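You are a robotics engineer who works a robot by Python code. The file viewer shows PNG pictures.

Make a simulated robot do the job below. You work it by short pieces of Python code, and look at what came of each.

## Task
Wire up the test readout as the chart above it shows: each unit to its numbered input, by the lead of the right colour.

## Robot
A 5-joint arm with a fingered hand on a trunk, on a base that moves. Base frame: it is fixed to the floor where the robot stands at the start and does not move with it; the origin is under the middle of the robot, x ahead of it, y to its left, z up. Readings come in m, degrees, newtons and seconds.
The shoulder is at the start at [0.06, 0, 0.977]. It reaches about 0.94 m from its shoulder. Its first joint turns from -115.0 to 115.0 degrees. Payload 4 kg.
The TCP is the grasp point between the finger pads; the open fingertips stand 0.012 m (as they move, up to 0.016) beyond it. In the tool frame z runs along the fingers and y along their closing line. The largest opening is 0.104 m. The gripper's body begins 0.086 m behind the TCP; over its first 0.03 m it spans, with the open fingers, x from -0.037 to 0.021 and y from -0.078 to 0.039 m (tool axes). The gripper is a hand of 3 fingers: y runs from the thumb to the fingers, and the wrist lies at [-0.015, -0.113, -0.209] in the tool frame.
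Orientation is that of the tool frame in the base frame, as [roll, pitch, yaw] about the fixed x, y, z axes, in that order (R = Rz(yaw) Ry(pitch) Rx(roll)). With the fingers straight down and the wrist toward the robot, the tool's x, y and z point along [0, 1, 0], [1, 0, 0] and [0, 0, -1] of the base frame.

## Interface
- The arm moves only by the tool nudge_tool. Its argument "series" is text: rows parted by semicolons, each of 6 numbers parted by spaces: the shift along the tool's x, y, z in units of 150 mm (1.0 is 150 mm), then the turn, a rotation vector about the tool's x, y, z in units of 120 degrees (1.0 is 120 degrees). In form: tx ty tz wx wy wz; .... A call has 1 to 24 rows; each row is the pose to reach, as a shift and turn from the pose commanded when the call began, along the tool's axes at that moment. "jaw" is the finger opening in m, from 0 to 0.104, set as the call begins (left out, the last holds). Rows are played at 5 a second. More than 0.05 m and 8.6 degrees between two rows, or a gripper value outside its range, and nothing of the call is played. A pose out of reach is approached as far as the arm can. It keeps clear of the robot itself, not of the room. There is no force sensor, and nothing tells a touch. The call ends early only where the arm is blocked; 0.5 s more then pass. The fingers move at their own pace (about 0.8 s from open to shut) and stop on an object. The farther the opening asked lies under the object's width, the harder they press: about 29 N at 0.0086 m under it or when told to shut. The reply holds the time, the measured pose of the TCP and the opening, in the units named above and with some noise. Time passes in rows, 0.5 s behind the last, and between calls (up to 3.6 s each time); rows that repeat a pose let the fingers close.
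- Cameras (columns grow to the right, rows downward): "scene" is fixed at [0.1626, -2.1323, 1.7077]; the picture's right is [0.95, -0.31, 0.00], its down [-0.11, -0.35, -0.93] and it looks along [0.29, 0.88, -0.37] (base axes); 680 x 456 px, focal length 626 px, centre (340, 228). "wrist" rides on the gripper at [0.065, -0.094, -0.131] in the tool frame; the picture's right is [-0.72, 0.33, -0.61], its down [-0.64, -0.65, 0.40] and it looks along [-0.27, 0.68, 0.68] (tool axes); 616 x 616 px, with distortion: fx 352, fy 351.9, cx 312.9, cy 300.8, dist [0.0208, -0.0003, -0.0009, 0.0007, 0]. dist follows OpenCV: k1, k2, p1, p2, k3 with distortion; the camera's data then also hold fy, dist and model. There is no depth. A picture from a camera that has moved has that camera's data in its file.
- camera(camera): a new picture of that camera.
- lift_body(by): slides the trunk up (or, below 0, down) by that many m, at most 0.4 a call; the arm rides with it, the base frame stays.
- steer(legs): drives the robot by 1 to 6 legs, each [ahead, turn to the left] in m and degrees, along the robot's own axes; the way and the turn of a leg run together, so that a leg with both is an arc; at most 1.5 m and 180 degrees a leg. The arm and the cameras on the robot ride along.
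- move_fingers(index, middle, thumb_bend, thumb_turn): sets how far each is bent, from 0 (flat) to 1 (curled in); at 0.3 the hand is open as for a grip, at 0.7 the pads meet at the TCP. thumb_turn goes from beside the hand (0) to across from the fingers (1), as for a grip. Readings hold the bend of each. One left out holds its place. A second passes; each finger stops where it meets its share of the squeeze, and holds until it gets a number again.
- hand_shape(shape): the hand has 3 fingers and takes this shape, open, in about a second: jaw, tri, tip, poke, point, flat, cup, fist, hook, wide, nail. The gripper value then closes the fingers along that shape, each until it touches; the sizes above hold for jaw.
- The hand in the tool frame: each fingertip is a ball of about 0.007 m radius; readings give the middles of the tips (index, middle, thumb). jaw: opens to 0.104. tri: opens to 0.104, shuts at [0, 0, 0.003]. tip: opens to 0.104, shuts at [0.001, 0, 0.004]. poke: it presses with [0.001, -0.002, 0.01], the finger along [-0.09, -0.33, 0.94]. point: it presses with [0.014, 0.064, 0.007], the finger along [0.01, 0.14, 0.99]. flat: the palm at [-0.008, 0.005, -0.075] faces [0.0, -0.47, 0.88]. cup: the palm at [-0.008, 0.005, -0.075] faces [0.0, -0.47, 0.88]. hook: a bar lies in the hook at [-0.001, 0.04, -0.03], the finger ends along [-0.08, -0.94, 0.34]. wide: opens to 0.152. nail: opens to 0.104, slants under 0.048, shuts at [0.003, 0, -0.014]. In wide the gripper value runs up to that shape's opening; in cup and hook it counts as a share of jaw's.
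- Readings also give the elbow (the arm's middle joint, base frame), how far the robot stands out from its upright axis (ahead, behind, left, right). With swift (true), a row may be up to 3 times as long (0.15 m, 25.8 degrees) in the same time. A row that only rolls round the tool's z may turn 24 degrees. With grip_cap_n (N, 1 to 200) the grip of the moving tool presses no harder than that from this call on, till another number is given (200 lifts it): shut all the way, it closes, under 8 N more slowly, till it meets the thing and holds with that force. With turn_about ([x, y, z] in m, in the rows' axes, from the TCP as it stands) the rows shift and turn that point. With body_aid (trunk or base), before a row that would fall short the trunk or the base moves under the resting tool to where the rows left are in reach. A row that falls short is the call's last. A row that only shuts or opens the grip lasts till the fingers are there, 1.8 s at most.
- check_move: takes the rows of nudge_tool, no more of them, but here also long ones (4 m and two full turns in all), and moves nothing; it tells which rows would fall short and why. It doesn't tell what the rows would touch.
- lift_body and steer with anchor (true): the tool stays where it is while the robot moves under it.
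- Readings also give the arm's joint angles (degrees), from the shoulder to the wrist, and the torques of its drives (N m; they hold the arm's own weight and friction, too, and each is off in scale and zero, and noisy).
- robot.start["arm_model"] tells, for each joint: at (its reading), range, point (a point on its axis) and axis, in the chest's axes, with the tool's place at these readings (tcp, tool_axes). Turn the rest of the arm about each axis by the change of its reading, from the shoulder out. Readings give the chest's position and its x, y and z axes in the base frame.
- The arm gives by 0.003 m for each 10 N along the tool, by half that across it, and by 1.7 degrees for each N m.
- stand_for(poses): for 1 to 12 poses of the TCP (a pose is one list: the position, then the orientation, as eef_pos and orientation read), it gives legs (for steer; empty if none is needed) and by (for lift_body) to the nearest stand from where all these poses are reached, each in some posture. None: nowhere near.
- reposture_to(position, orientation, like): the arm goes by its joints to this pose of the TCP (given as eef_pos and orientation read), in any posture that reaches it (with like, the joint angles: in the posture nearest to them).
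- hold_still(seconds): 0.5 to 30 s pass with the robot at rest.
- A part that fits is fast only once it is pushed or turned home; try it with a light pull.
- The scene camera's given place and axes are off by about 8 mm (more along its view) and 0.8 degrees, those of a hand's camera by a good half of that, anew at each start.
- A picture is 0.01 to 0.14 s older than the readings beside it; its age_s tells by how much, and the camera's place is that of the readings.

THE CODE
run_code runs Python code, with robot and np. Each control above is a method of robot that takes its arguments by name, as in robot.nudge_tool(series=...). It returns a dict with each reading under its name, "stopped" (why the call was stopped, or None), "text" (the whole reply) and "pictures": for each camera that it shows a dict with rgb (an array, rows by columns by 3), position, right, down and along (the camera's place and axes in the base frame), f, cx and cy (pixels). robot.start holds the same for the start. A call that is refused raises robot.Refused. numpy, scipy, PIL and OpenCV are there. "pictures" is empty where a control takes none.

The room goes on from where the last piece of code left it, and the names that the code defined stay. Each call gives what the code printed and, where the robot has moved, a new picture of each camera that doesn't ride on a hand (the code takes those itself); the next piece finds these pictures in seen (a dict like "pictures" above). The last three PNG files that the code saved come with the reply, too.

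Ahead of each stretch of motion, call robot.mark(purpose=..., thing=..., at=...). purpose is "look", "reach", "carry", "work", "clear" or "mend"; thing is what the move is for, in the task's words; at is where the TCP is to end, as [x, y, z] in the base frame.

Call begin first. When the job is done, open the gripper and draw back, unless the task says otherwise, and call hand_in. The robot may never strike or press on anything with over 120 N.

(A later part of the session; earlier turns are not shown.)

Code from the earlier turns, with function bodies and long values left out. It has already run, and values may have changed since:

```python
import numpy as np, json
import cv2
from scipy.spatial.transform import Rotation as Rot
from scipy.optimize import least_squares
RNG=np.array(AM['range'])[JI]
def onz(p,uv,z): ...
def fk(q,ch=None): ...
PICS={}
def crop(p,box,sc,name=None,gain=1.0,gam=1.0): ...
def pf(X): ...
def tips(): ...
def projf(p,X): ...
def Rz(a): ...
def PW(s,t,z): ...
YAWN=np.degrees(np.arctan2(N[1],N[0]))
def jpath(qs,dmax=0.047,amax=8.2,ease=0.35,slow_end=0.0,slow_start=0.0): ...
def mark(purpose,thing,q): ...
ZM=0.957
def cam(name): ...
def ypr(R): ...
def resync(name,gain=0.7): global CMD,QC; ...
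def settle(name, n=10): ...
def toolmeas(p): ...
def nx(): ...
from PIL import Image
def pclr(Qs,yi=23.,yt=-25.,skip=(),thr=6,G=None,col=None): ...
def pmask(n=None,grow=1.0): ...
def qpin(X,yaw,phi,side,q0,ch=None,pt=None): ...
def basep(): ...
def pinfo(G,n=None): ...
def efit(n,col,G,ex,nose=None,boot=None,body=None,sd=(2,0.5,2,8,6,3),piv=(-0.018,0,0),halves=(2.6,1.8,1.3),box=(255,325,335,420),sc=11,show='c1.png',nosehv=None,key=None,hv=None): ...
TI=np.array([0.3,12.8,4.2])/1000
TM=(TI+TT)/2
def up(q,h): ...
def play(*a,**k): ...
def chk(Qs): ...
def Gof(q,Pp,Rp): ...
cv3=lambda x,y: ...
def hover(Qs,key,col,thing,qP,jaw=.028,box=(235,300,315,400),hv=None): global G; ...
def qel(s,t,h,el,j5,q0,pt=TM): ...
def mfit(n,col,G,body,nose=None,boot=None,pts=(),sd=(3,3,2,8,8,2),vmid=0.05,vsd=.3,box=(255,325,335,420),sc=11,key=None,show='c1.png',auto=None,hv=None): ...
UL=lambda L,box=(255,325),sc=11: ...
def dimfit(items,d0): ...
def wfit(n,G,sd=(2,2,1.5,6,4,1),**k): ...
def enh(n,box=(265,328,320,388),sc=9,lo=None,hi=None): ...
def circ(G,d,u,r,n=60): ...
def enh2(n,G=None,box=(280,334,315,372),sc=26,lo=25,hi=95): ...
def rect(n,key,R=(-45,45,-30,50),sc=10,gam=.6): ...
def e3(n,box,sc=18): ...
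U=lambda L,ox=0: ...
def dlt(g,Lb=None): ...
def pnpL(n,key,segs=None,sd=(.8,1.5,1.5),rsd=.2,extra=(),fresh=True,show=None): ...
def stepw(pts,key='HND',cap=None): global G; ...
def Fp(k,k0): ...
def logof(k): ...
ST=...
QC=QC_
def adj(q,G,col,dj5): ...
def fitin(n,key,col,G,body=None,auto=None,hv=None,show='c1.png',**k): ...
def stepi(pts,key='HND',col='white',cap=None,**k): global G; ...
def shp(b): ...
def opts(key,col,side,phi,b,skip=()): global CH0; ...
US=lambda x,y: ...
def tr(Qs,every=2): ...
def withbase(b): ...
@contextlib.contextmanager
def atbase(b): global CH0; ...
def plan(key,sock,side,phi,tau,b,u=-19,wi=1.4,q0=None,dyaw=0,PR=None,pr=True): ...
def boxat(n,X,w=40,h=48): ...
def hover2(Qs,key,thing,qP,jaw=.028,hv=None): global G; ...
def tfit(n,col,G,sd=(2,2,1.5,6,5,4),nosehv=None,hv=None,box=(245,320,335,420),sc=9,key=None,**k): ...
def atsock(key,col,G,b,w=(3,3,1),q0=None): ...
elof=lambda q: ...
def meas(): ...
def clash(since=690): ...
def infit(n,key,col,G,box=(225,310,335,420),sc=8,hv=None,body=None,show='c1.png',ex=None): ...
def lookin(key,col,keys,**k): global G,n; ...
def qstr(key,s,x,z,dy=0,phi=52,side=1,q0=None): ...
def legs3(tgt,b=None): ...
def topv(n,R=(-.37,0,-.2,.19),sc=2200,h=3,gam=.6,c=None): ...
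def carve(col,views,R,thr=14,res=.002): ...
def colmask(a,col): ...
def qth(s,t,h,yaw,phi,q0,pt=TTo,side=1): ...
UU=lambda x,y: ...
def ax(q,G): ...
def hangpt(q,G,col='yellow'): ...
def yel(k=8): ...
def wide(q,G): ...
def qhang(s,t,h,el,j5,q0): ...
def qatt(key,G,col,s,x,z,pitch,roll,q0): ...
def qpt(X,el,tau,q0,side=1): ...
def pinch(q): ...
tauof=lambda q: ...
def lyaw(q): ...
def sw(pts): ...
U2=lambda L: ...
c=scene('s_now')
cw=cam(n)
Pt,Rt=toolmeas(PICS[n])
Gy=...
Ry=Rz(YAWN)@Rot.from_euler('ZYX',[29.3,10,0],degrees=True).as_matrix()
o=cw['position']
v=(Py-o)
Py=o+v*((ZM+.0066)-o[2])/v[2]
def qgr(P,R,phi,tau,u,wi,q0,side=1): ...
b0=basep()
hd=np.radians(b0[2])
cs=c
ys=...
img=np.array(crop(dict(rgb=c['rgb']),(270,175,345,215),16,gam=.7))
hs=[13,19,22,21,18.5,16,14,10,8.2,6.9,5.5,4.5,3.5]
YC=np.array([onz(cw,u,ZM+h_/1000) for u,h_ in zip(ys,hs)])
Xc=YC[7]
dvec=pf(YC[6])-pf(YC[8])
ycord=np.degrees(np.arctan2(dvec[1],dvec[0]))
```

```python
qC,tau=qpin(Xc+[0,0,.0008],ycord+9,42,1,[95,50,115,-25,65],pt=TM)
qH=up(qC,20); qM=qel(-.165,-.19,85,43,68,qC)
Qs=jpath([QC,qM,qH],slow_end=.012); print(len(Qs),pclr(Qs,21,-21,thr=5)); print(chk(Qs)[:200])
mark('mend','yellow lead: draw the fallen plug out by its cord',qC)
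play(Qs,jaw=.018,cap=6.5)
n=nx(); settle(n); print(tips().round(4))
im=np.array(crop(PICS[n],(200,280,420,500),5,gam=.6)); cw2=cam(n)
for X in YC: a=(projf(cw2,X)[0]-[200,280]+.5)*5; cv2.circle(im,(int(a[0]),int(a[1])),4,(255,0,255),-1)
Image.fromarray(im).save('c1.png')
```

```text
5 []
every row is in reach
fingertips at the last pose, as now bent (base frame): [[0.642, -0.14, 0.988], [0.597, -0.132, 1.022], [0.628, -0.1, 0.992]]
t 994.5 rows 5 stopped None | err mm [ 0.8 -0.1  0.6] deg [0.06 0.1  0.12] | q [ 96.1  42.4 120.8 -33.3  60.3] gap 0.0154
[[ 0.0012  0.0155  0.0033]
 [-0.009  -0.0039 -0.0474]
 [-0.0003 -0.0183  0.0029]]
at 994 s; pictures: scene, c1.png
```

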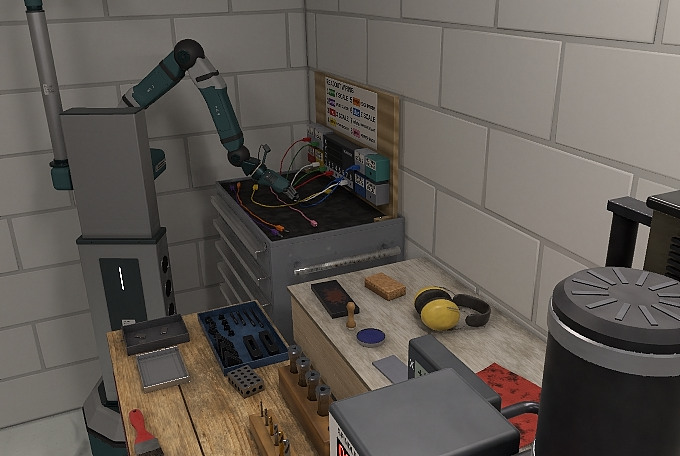

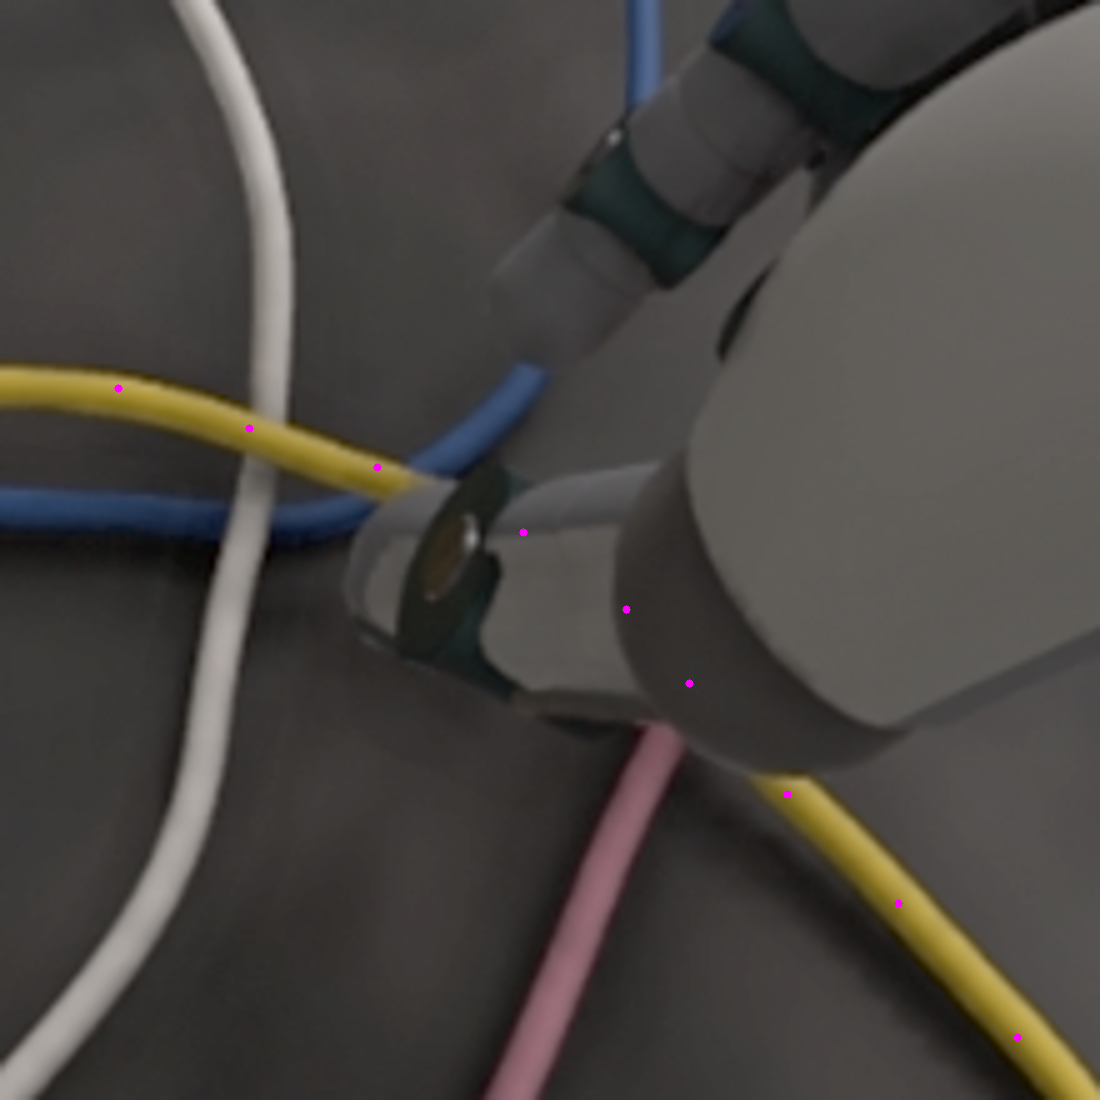

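```python
resync(n,1)
qC,tau=qpin(Xc+[0,0,-.0005],ycord+9,42,1,QC,pt=TM)
play([up(qC,8),qC]); play([qC],jaw=0,cap=6.5)
print(ST['finger_gap'],tips().round(4))
n=nx(); settle(n); crop(PICS[n],(100,250,420,500),4,'c1.png',gam=.6)
```

```text
t 995.1 rows 2 stopped None | err mm [-0.1 -0.8  0.6] deg [-0.28 -0.41  0.06] | q [ 96.2  45.9 120.  -36.5  60.2] gap 0.0153
t 996.2 rows 1 stopped None | err mm [ 0.2 -0.6  1.3] deg [-0.2  -0.32  0.05] | q [ 96.2  45.9 120.  -36.5  60.3] gap 0.0
0.0 [[ 0.0017  0.0082  0.0052]
 [-0.0081 -0.0041 -0.0472]
 [ 0.0013 -0.0071  0.004 ]]
settled after 7
at 996 s; pictures: scene, c1.png
```

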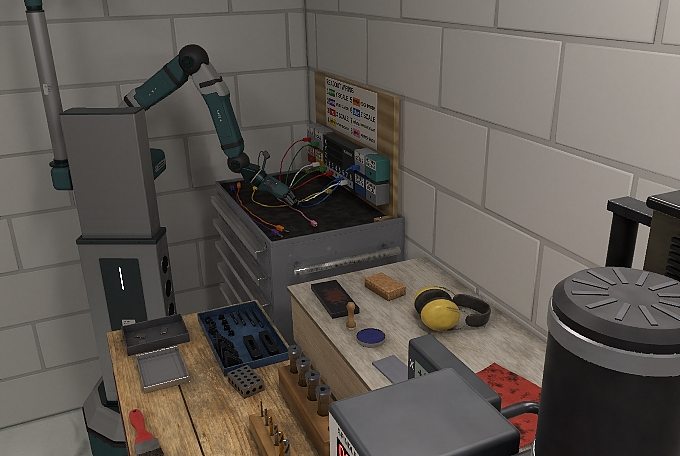

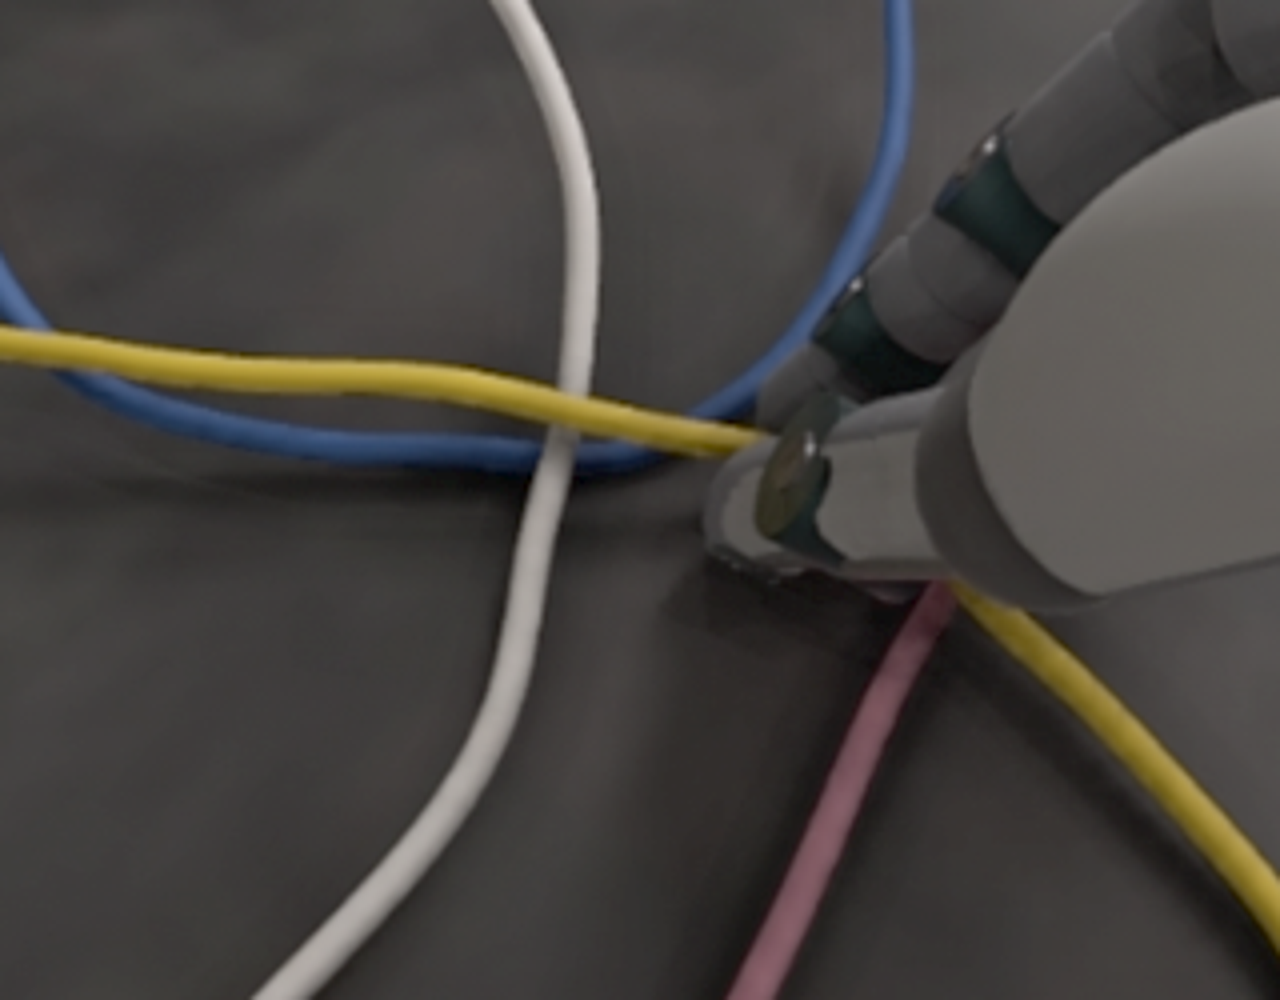

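```python
def qc_(s,t,h,yaw=12,phi=42): return qpin(PW(s,t,ZM+h/1000),yaw,phi,1,QC,pt=TM)[0]
play([qc_(-.185,-.184,18),qc_(-.192,-.168,24)])
print(ST['finger_gap'])
n=nx(); settle(n); crop(PICS[n],(0,200,460,560),2.6,'c1.png',gam=.6)
```

```text
t 997.1 rows 2 stopped None | err mm [-1.4 -0.3 -0.3] deg [ 0.03 -0.11 -0.1 ] | q [ 95.   41.8 123.5 -33.3  63.4] gap 0.0
0.0
settled after 4
at 997 s; pictures: scene, c1.png
```

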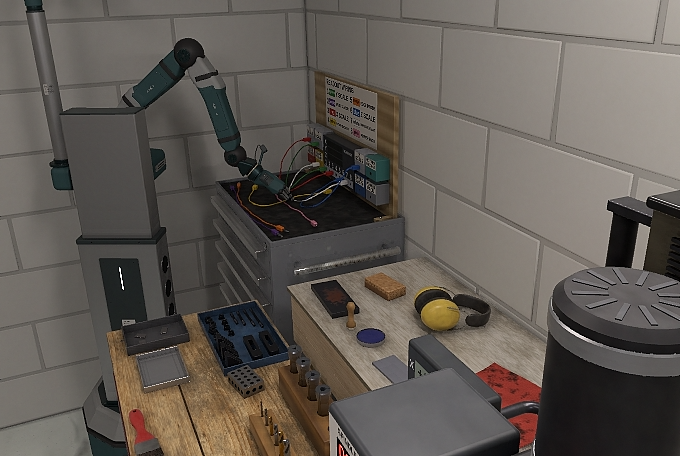

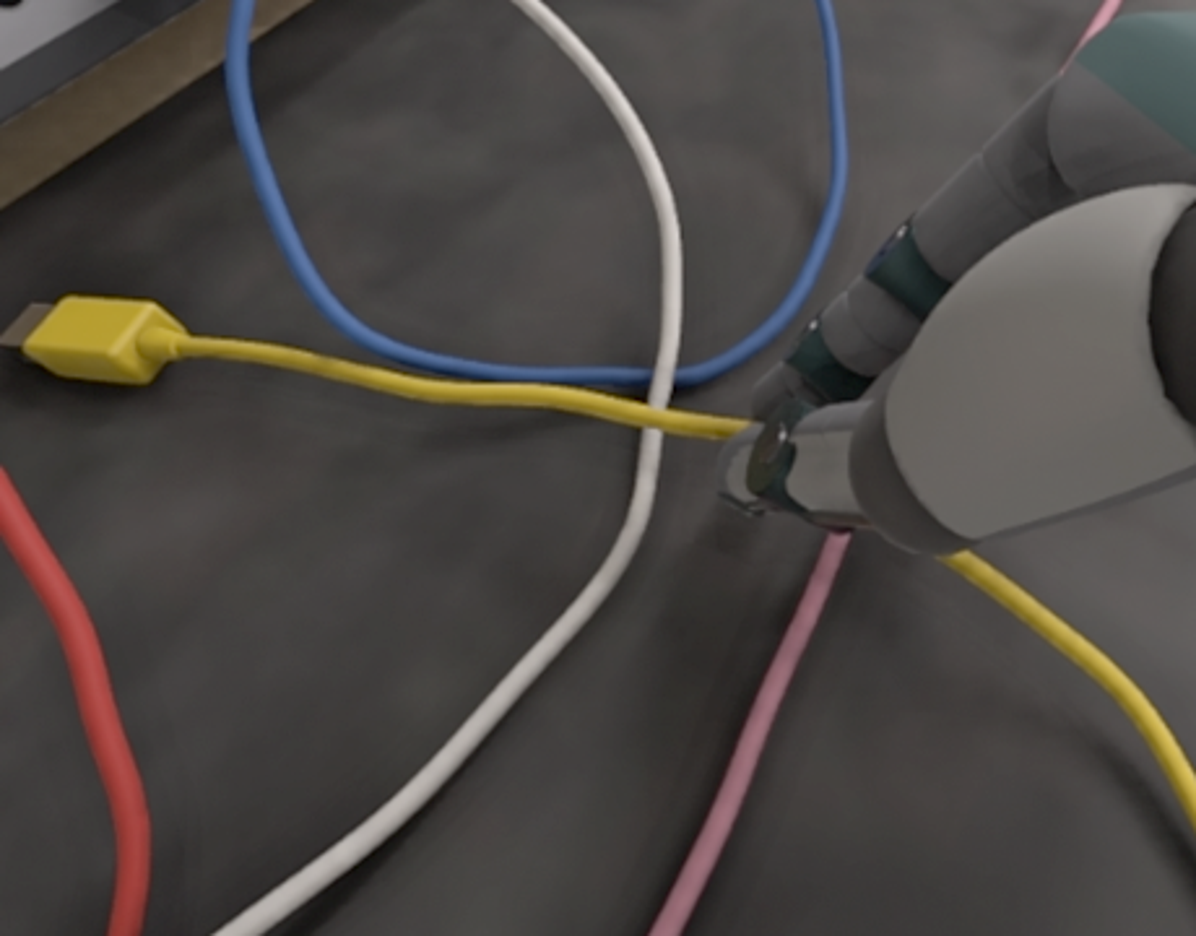

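```python
Qs=[qc_(-.199,-.145,23,12),qc_(-.207,-.12,22,14),qc_(-.22,-.102,22,15),qc_(-.238,-.096,21,15),qc_(-.255,-.096,19,15)]
print([np.round(q) for q in Qs],[round(tauof(q)) for q in Qs],pclr(Qs,8,-8,thr=3))
play(Qs)
n=nx(); settle(n); crop(PICS[n],(0,200,460,560),2.6,'c1.png',gam=.6)
Image.fromarray(topv(n,R=(-.37,0.0,-.28,.1),sc=2600,h=7)).save('c2.png')
```

```text
[array([ 93.,  40., 126., -33.,  66.]), array([ 91.,  39., 130., -35.,  66.]), array([ 90.,  38., 133., -38.,  66.]), array([ 91.,  38., 136., -41.,  65.]), array([ 92.,  38., 139., -45.,  64.])] [10, 10, 10, 10, 9] []
t 998.7 rows 5 stopped None | err mm [ 0.   0.1 -0.6] deg [ 0.09 -0.38 -0.13] | q [ 91.6  38.5 139.1 -45.4  64.2] gap 0.0
settled after 3
at 999 s; pictures: scene, c1.png, c2.png
```

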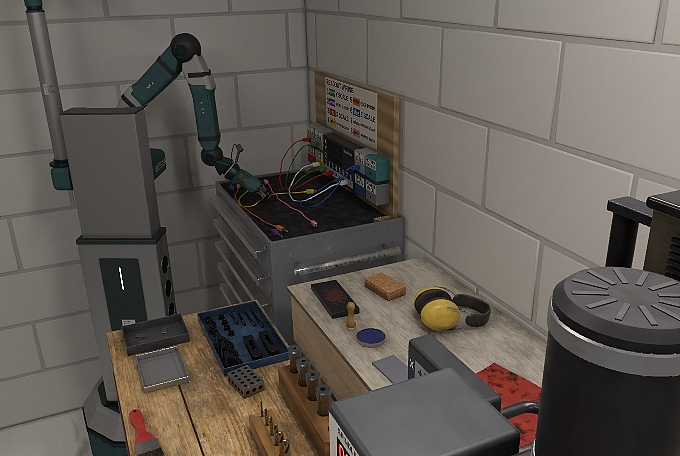

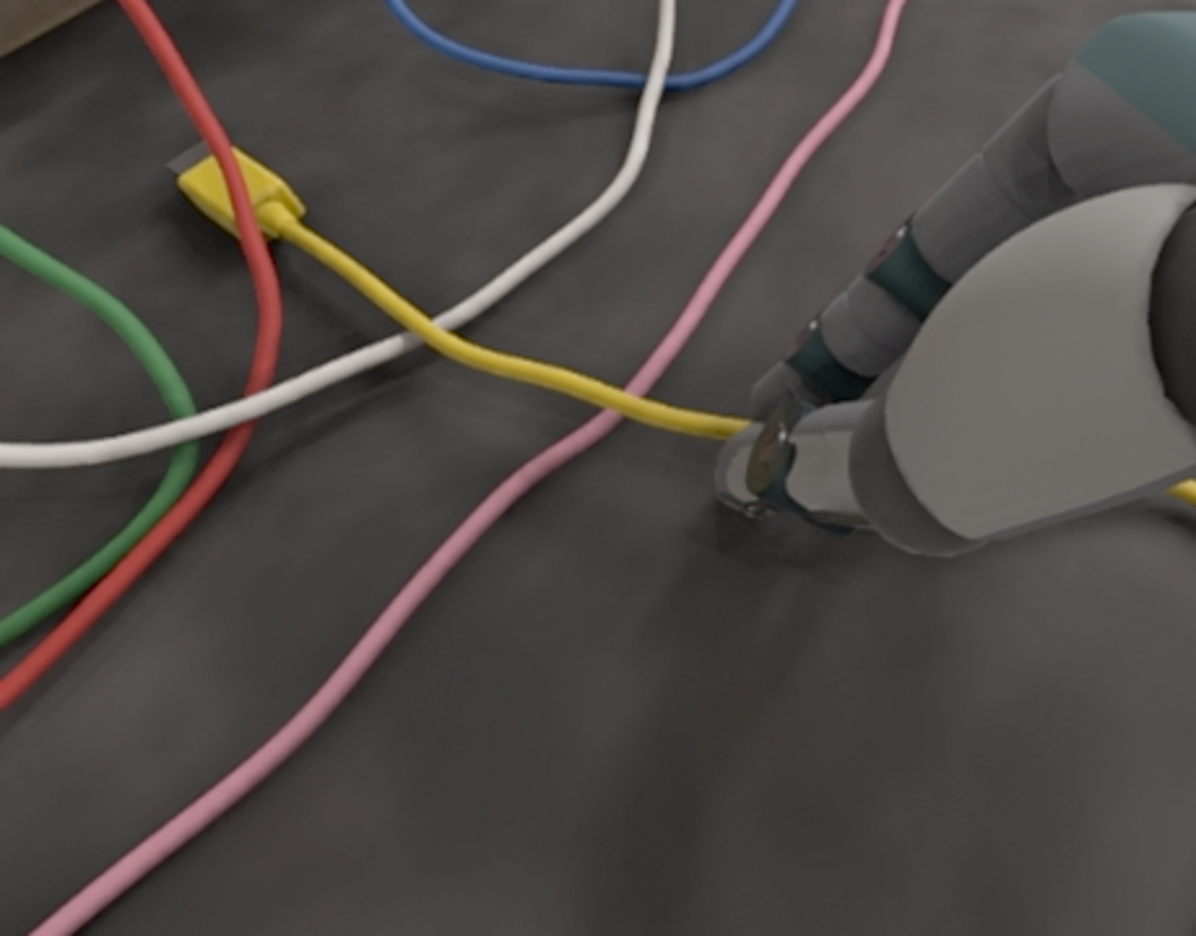

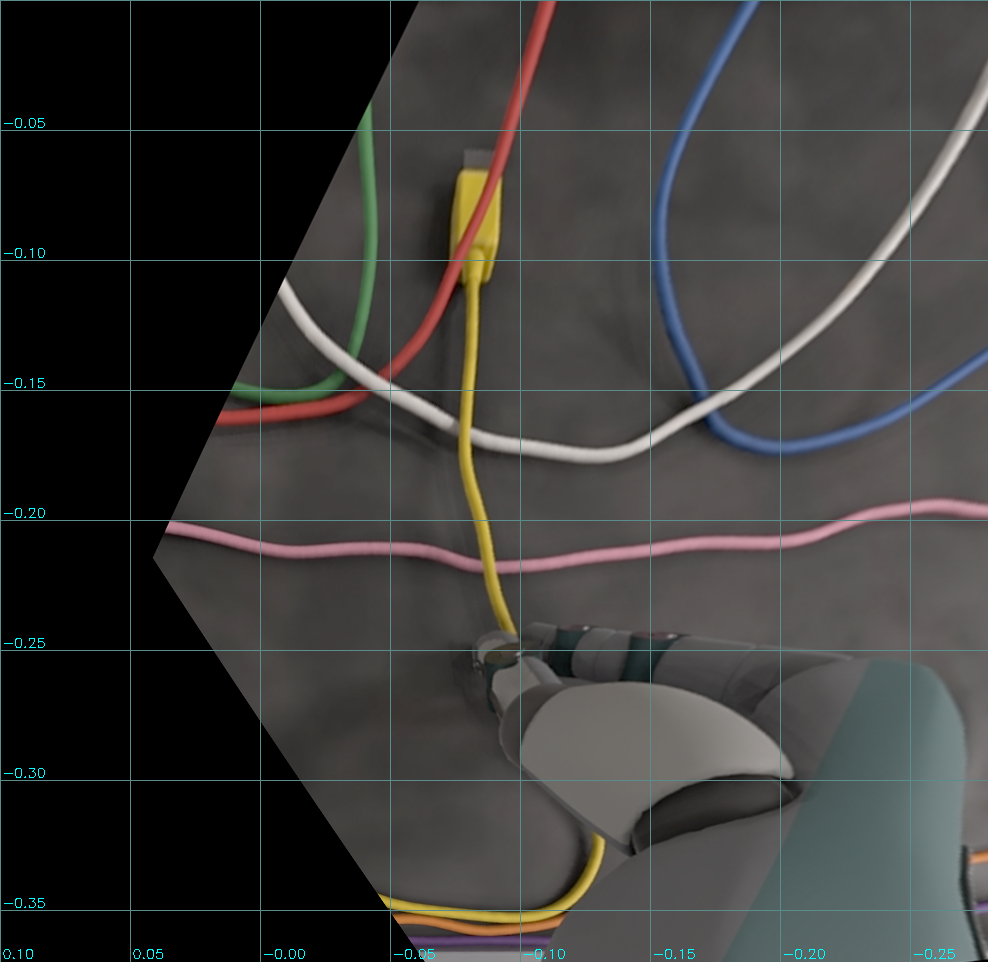

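```python
Qs=[qc_(-.257,-.106,18,12),qc_(-.26,-.117,16,10)]
print([np.round(q) for q in Qs],[round(tauof(q)) for q in Qs],pclr(Qs,8,-8,thr=3))
play(Qs)
n=nx(); settle(n); crop(PICS[n],(0,200,460,560),2.6,'c1.png',gam=.6)
Image.fromarray(topv(n,R=(-.37,0.0,-.28,.1),sc=2600,h=7)).save('c2.png')
```

```text
[array([ 93.,  38., 138., -42.,  67.]), array([ 94.,  38., 138., -41.,  67.])] [11, 12] []
t 999.7 rows 2 stopped None | err mm [-0.7  0.9 -0.2] deg [-0.04 -0.31  0.09] | q [ 94.   38.2 137.8 -41.4  67.6] gap 0.0
settled after 2
at 1000 s; pictures: scene, c1.png, c2.png
```

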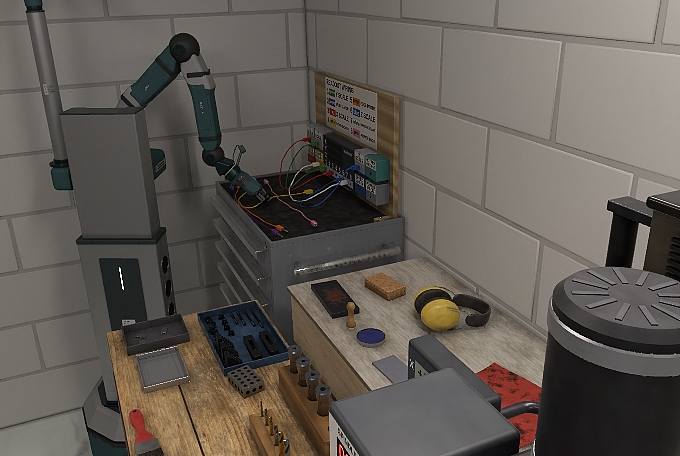

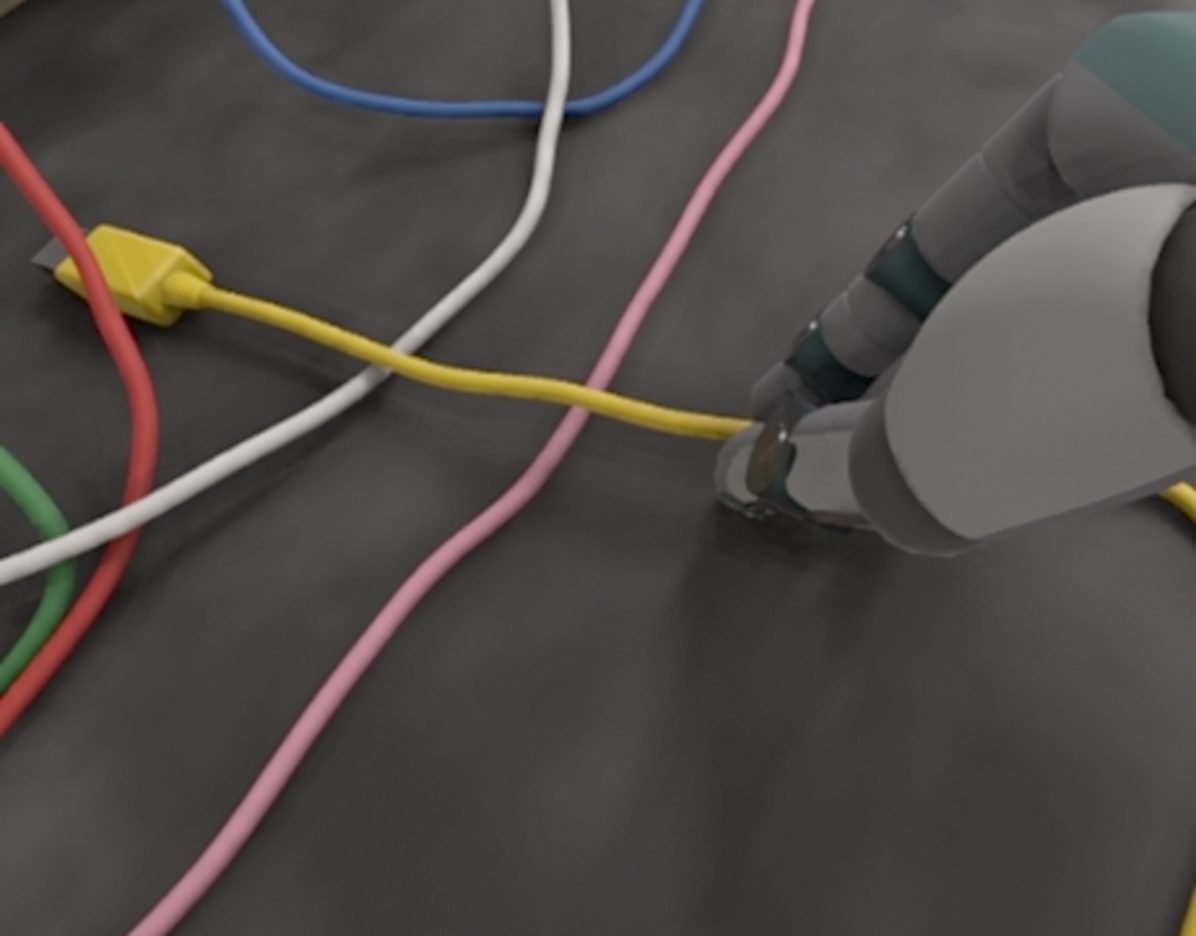

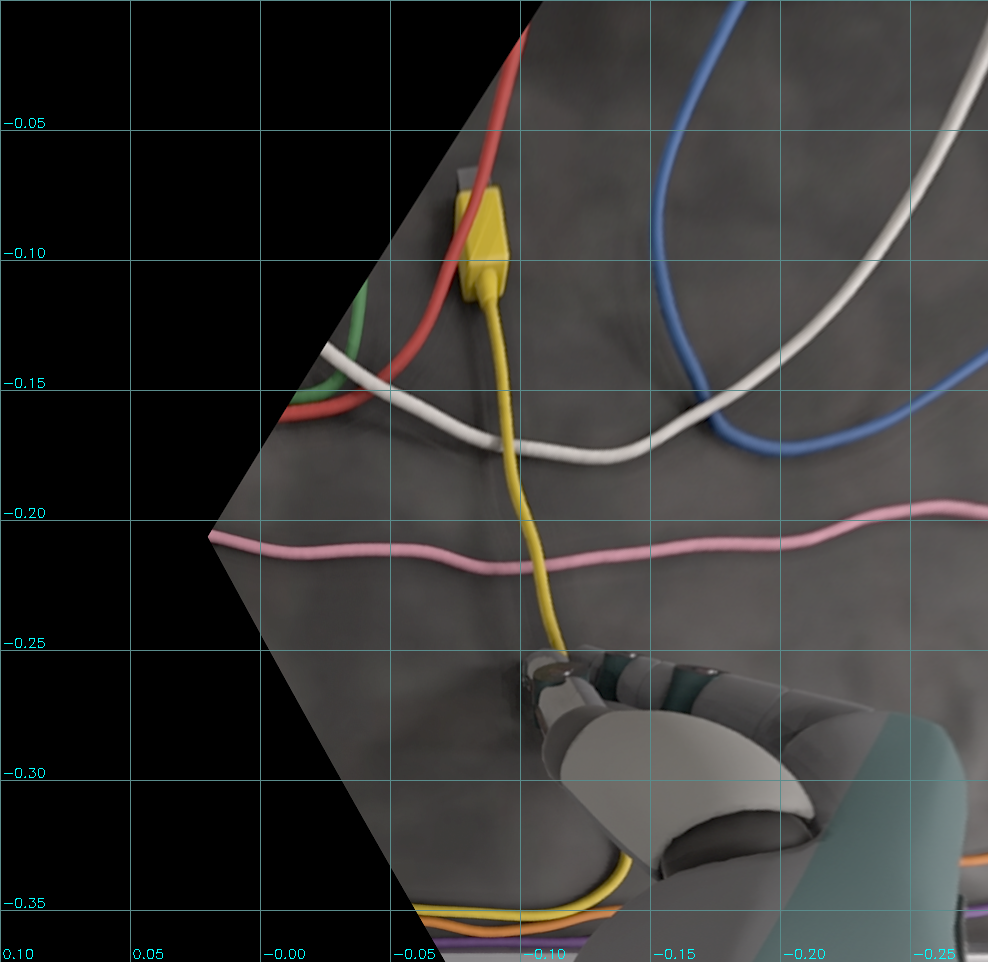

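```python
Qs=[qc_(-.262,-.131,17,7),qc_(-.265,-.146,18,4)]
print([np.round(q) for q in Qs],[round(tauof(q)) for q in Qs],pclr(Qs,8,-8,thr=3))
play(Qs)
n=nx(); settle(n)
Image.fromarray(topv(n,R=(-.37,0.0,-.28,.1),sc=2600,h=7)).save('c2.png')
```

```text
[array([ 96.,  38., 137., -38.,  69.]), array([ 97.,  37., 136., -36.,  71.])] [14, 15] []
t 1000.5 rows 2 stopped None | err mm [ 0.1 -0.1 -0.2] deg [-0.1  -0.24  0.14] | q [ 97.3  37.7 135.6 -36.5  71.3] gap 0.0
settled after 2
at 1001 s; pictures: scene, c2.png
```

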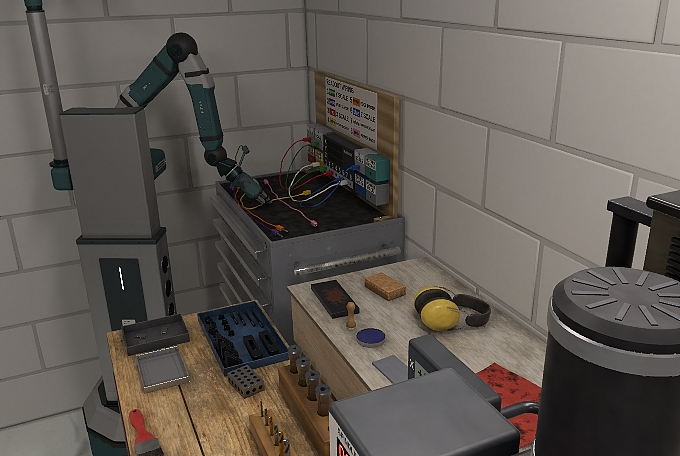

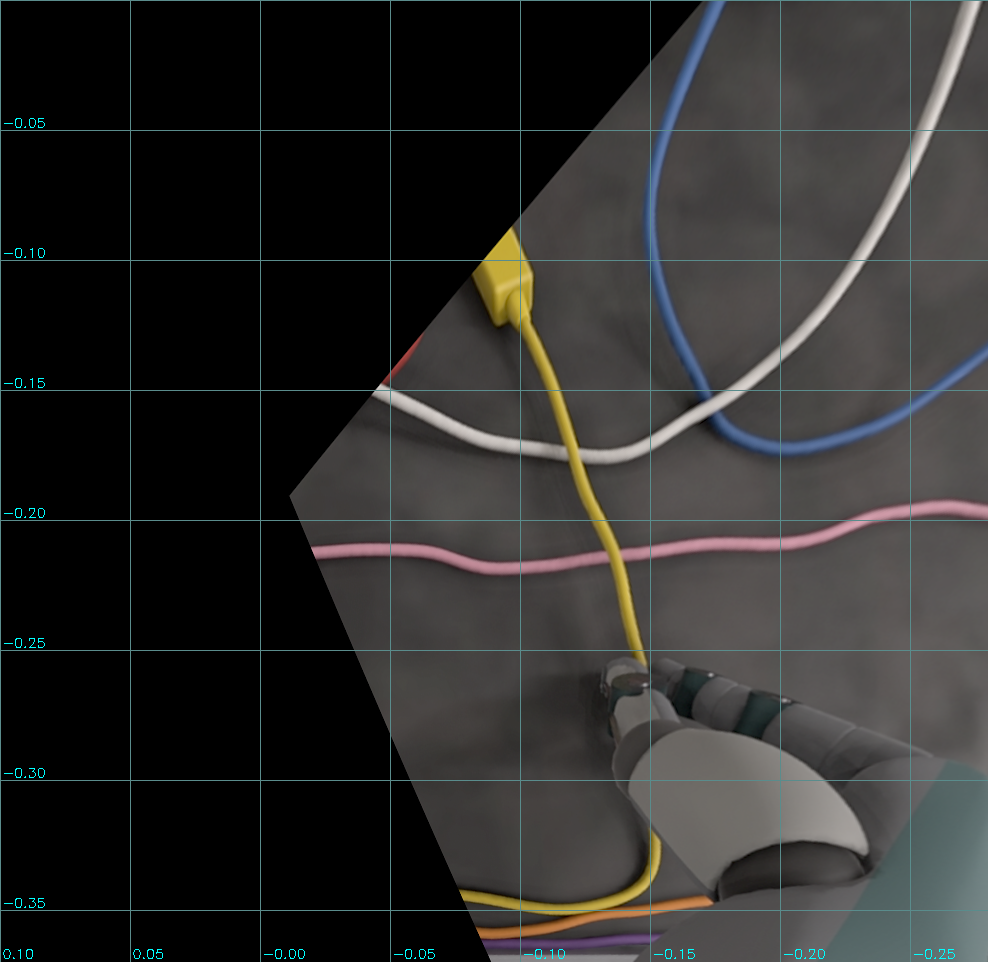

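```python
Qs=[qc_(-.261,-.157,36,2),qc_(-.255,-.165,58,0),qc_(-.256,-.158,62,0),qc_(-.263,-.14,48,3),qc_(-.268,-.124,30,6)]
print([np.round(q) for q in Qs],[round(tauof(q)) for q in Qs],pclr(Qs,8,-8,thr=3))
play(Qs)
n=nx(); settle(n)
Image.fromarray(topv(n,R=(-.37,0.0,-.28,.1),sc=2600,h=7)).save('c2.png')
```

```text
[array([ 98.,  34., 135., -31.,  73.]), array([ 99.,  30., 134., -25.,  75.]), array([ 98.,  29., 134., -24.,  76.]), array([ 97.,  31., 137., -30.,  74.]), array([ 95.,  34., 139., -36.,  71.])] [17, 19, 19, 17, 15] []
t 1002.0 rows 5 stopped None | err mm [-1.5 -0.8 -1. ] deg [-0.1  -0.37 -0.14] | q [ 95.4  34.7 138.8 -36.7  71.4] gap 0.0
at 1002 s; pictures: scene, c2.png
```

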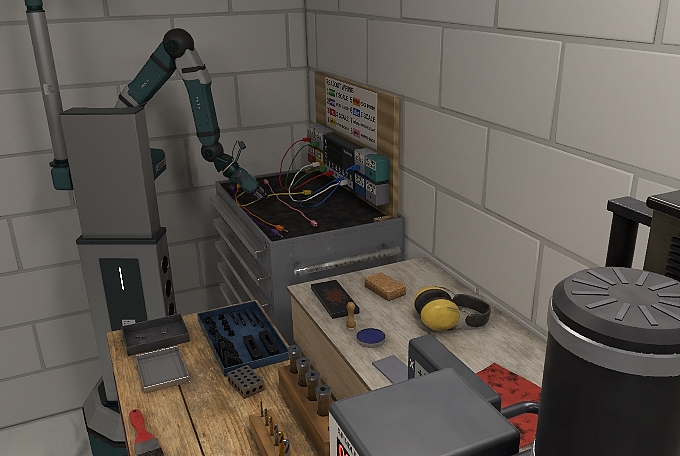

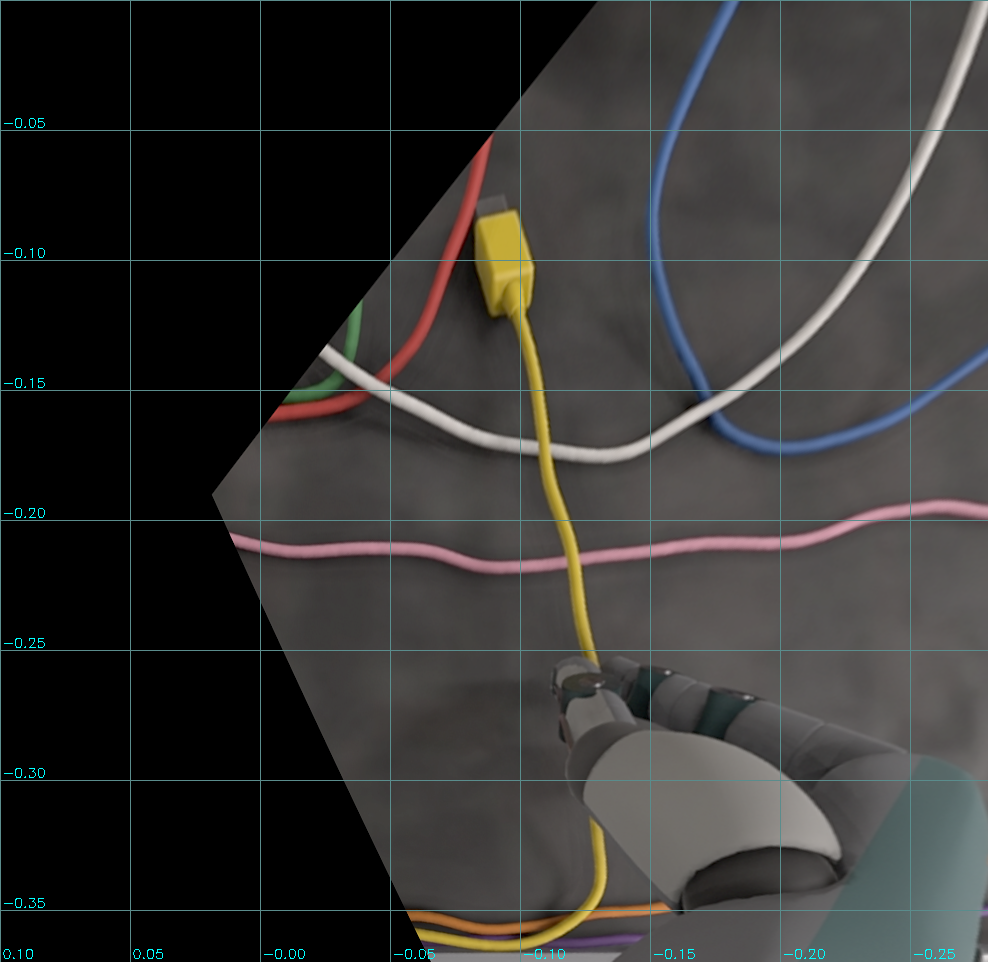

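```python
Qs=[qc_(-.270,-.112,20,8),qc_(-.272,-.101,11.5,11)]
print([np.round(q) for q in Qs],[round(tauof(q)) for q in Qs],pclr(Qs,8,-8,thr=3))
play(Qs)
n=nx(); settle(n)
Image.fromarray(topv(n,R=(-.37,0.0,-.28,.1),sc=2600,h=7)).save('c2.png')
def redmask(n,d=3):
    a=PICS[n]['rgb'].astype(np.float32); m=((a[...,0]>1.9*a[...,1])&(a[...,0]>1.9*a[...,2])&(a[...,0]>35)).astype(np.uint8); return cv2.dilate(m,np.ones((2*d+1,2*d+1),np.uint8))>0
def freefit(n,col,P,yaw,pitch=0,ex=None,sd=(4,4,1,6,8,8),nosehv=None,halves=(4,2.5,1.5,1.3),**k):
    "plug lying with its front on the mat, any pitch"
    Pt,Rt=toolmeas(PICS[n]); R=Rz(YAWN)@Rot.from_euler('ZYX',[yaw,pitch,0],degrees=True).as_matrix(); g=(Rt.T@(P-Pt),Rt.T@R); ex=(pmask(n)|redmask(n)) if ex is None else ex
    g=efit(n,col,g,ex,sd=sd,piv=(-.002,0,0),box=boxat(n,P+R@[-.010,0,0],45,45),sc=10,nosehv=nosehv,halves=halves,**k)
    P,R=Pt+Rt@g[0],Rt@g[1]; print('front',(pf(P)-[0,0,ZM]).round(4),'ypr',ypr(Rz(YAWN).T@R)); return P,R
Py,Ry=freefit(n,'yellow',PW(-.088,-.09,ZM+.007),2,8,halves=(6,4,2.5,1.5,1.3))
```

```text
[array([ 94.,  36., 140., -39.,  70.]), array([ 93.,  38., 141., -44.,  67.])] [14, 12] [(2.0, 'idx1', 'mat', 1)]
t 1002.8 rows 2 stopped None | err mm [-0.3 -0.  -1.6] deg [-0.15 -0.28  0.12] | q [ 93.1  38.9 140.5 -44.8  67.4] gap 0.0
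settled after 3
efit [-2.8 -1.2 -0.9 -5.2 -6.1 -6.9 -0.2] sd [2.5 0.5 0.9 1.3 4.5 0.9 0.2] n 52 0 rms px 0.67
tau 17.8  phi 40.8 skew 16.1 index [-176.9  -28.7   -7.8] thumb [-181.8  -15.3   -3.1]
front [-0.0908 -0.0915  0.0067] ypr [-4.9  1.9 -6.2]
at 1003 s; pictures: scene, c2.png, c1.png
```

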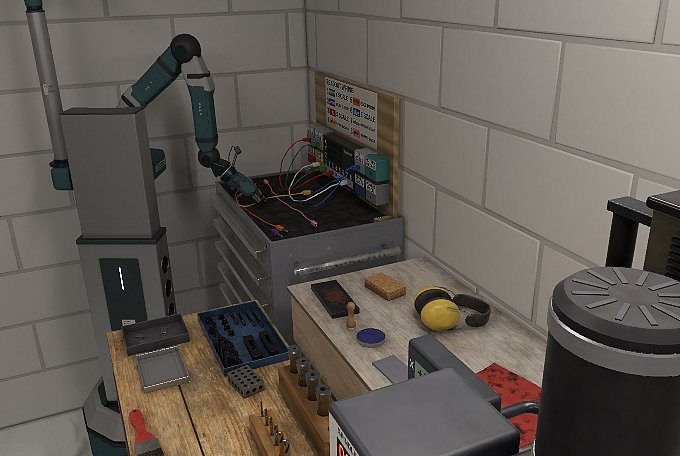

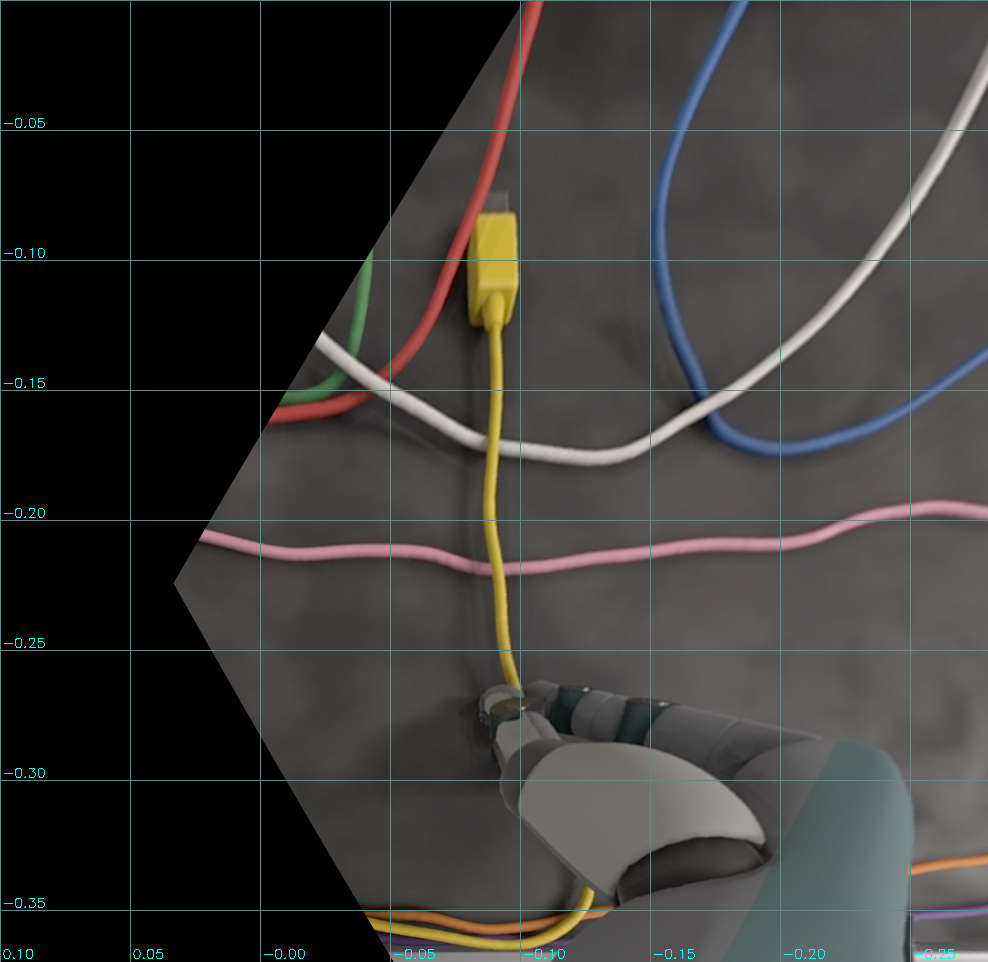

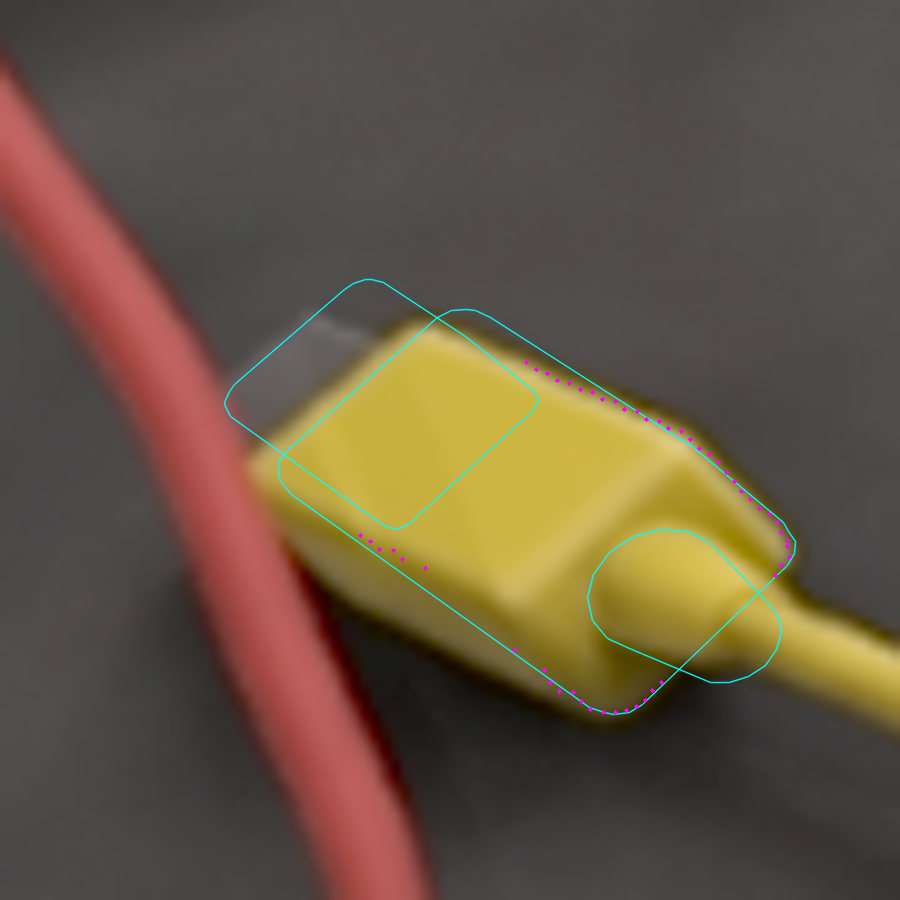

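```python
play([QC],jaw=.02,cap=6.5)
qM=qel(-.19,-.115,62,40,69,QC)
Qs=jpath([QC,up(QC,22),qM]); print(len(Qs),pclr(Qs,21,-21,thr=4))
mark('reach','yellow lead, left plug',qM)
play(Qs,jaw=.028)
n=nx(); settle(n)
Image.fromarray(topv(n,R=(-.30,0.0,-.25,.05),sc=3200,h=7)).save('c2.png')
cw=cam(n); crop(PICS[n],(60,220,360,460),4,'c3.png',gam=.6)
```

```text
t 1004.1 rows 1 stopped None | err mm [ 0.6 -0.8  0.2] deg [-0.11 -0.48 -0.04] | q [ 93.2  38.7 140.5 -44.8  67.5] gap 0.0276
4 []
t 1005.4 rows 4 stopped None | err mm [-0.4 -0.5 -0.1] deg [-0.02 -0.03 -0.06] | q [ 90.1  35.  130.4 -35.5  69. ] gap 0.0283
at 1005 s; pictures: scene, c2.png, c3.png
```

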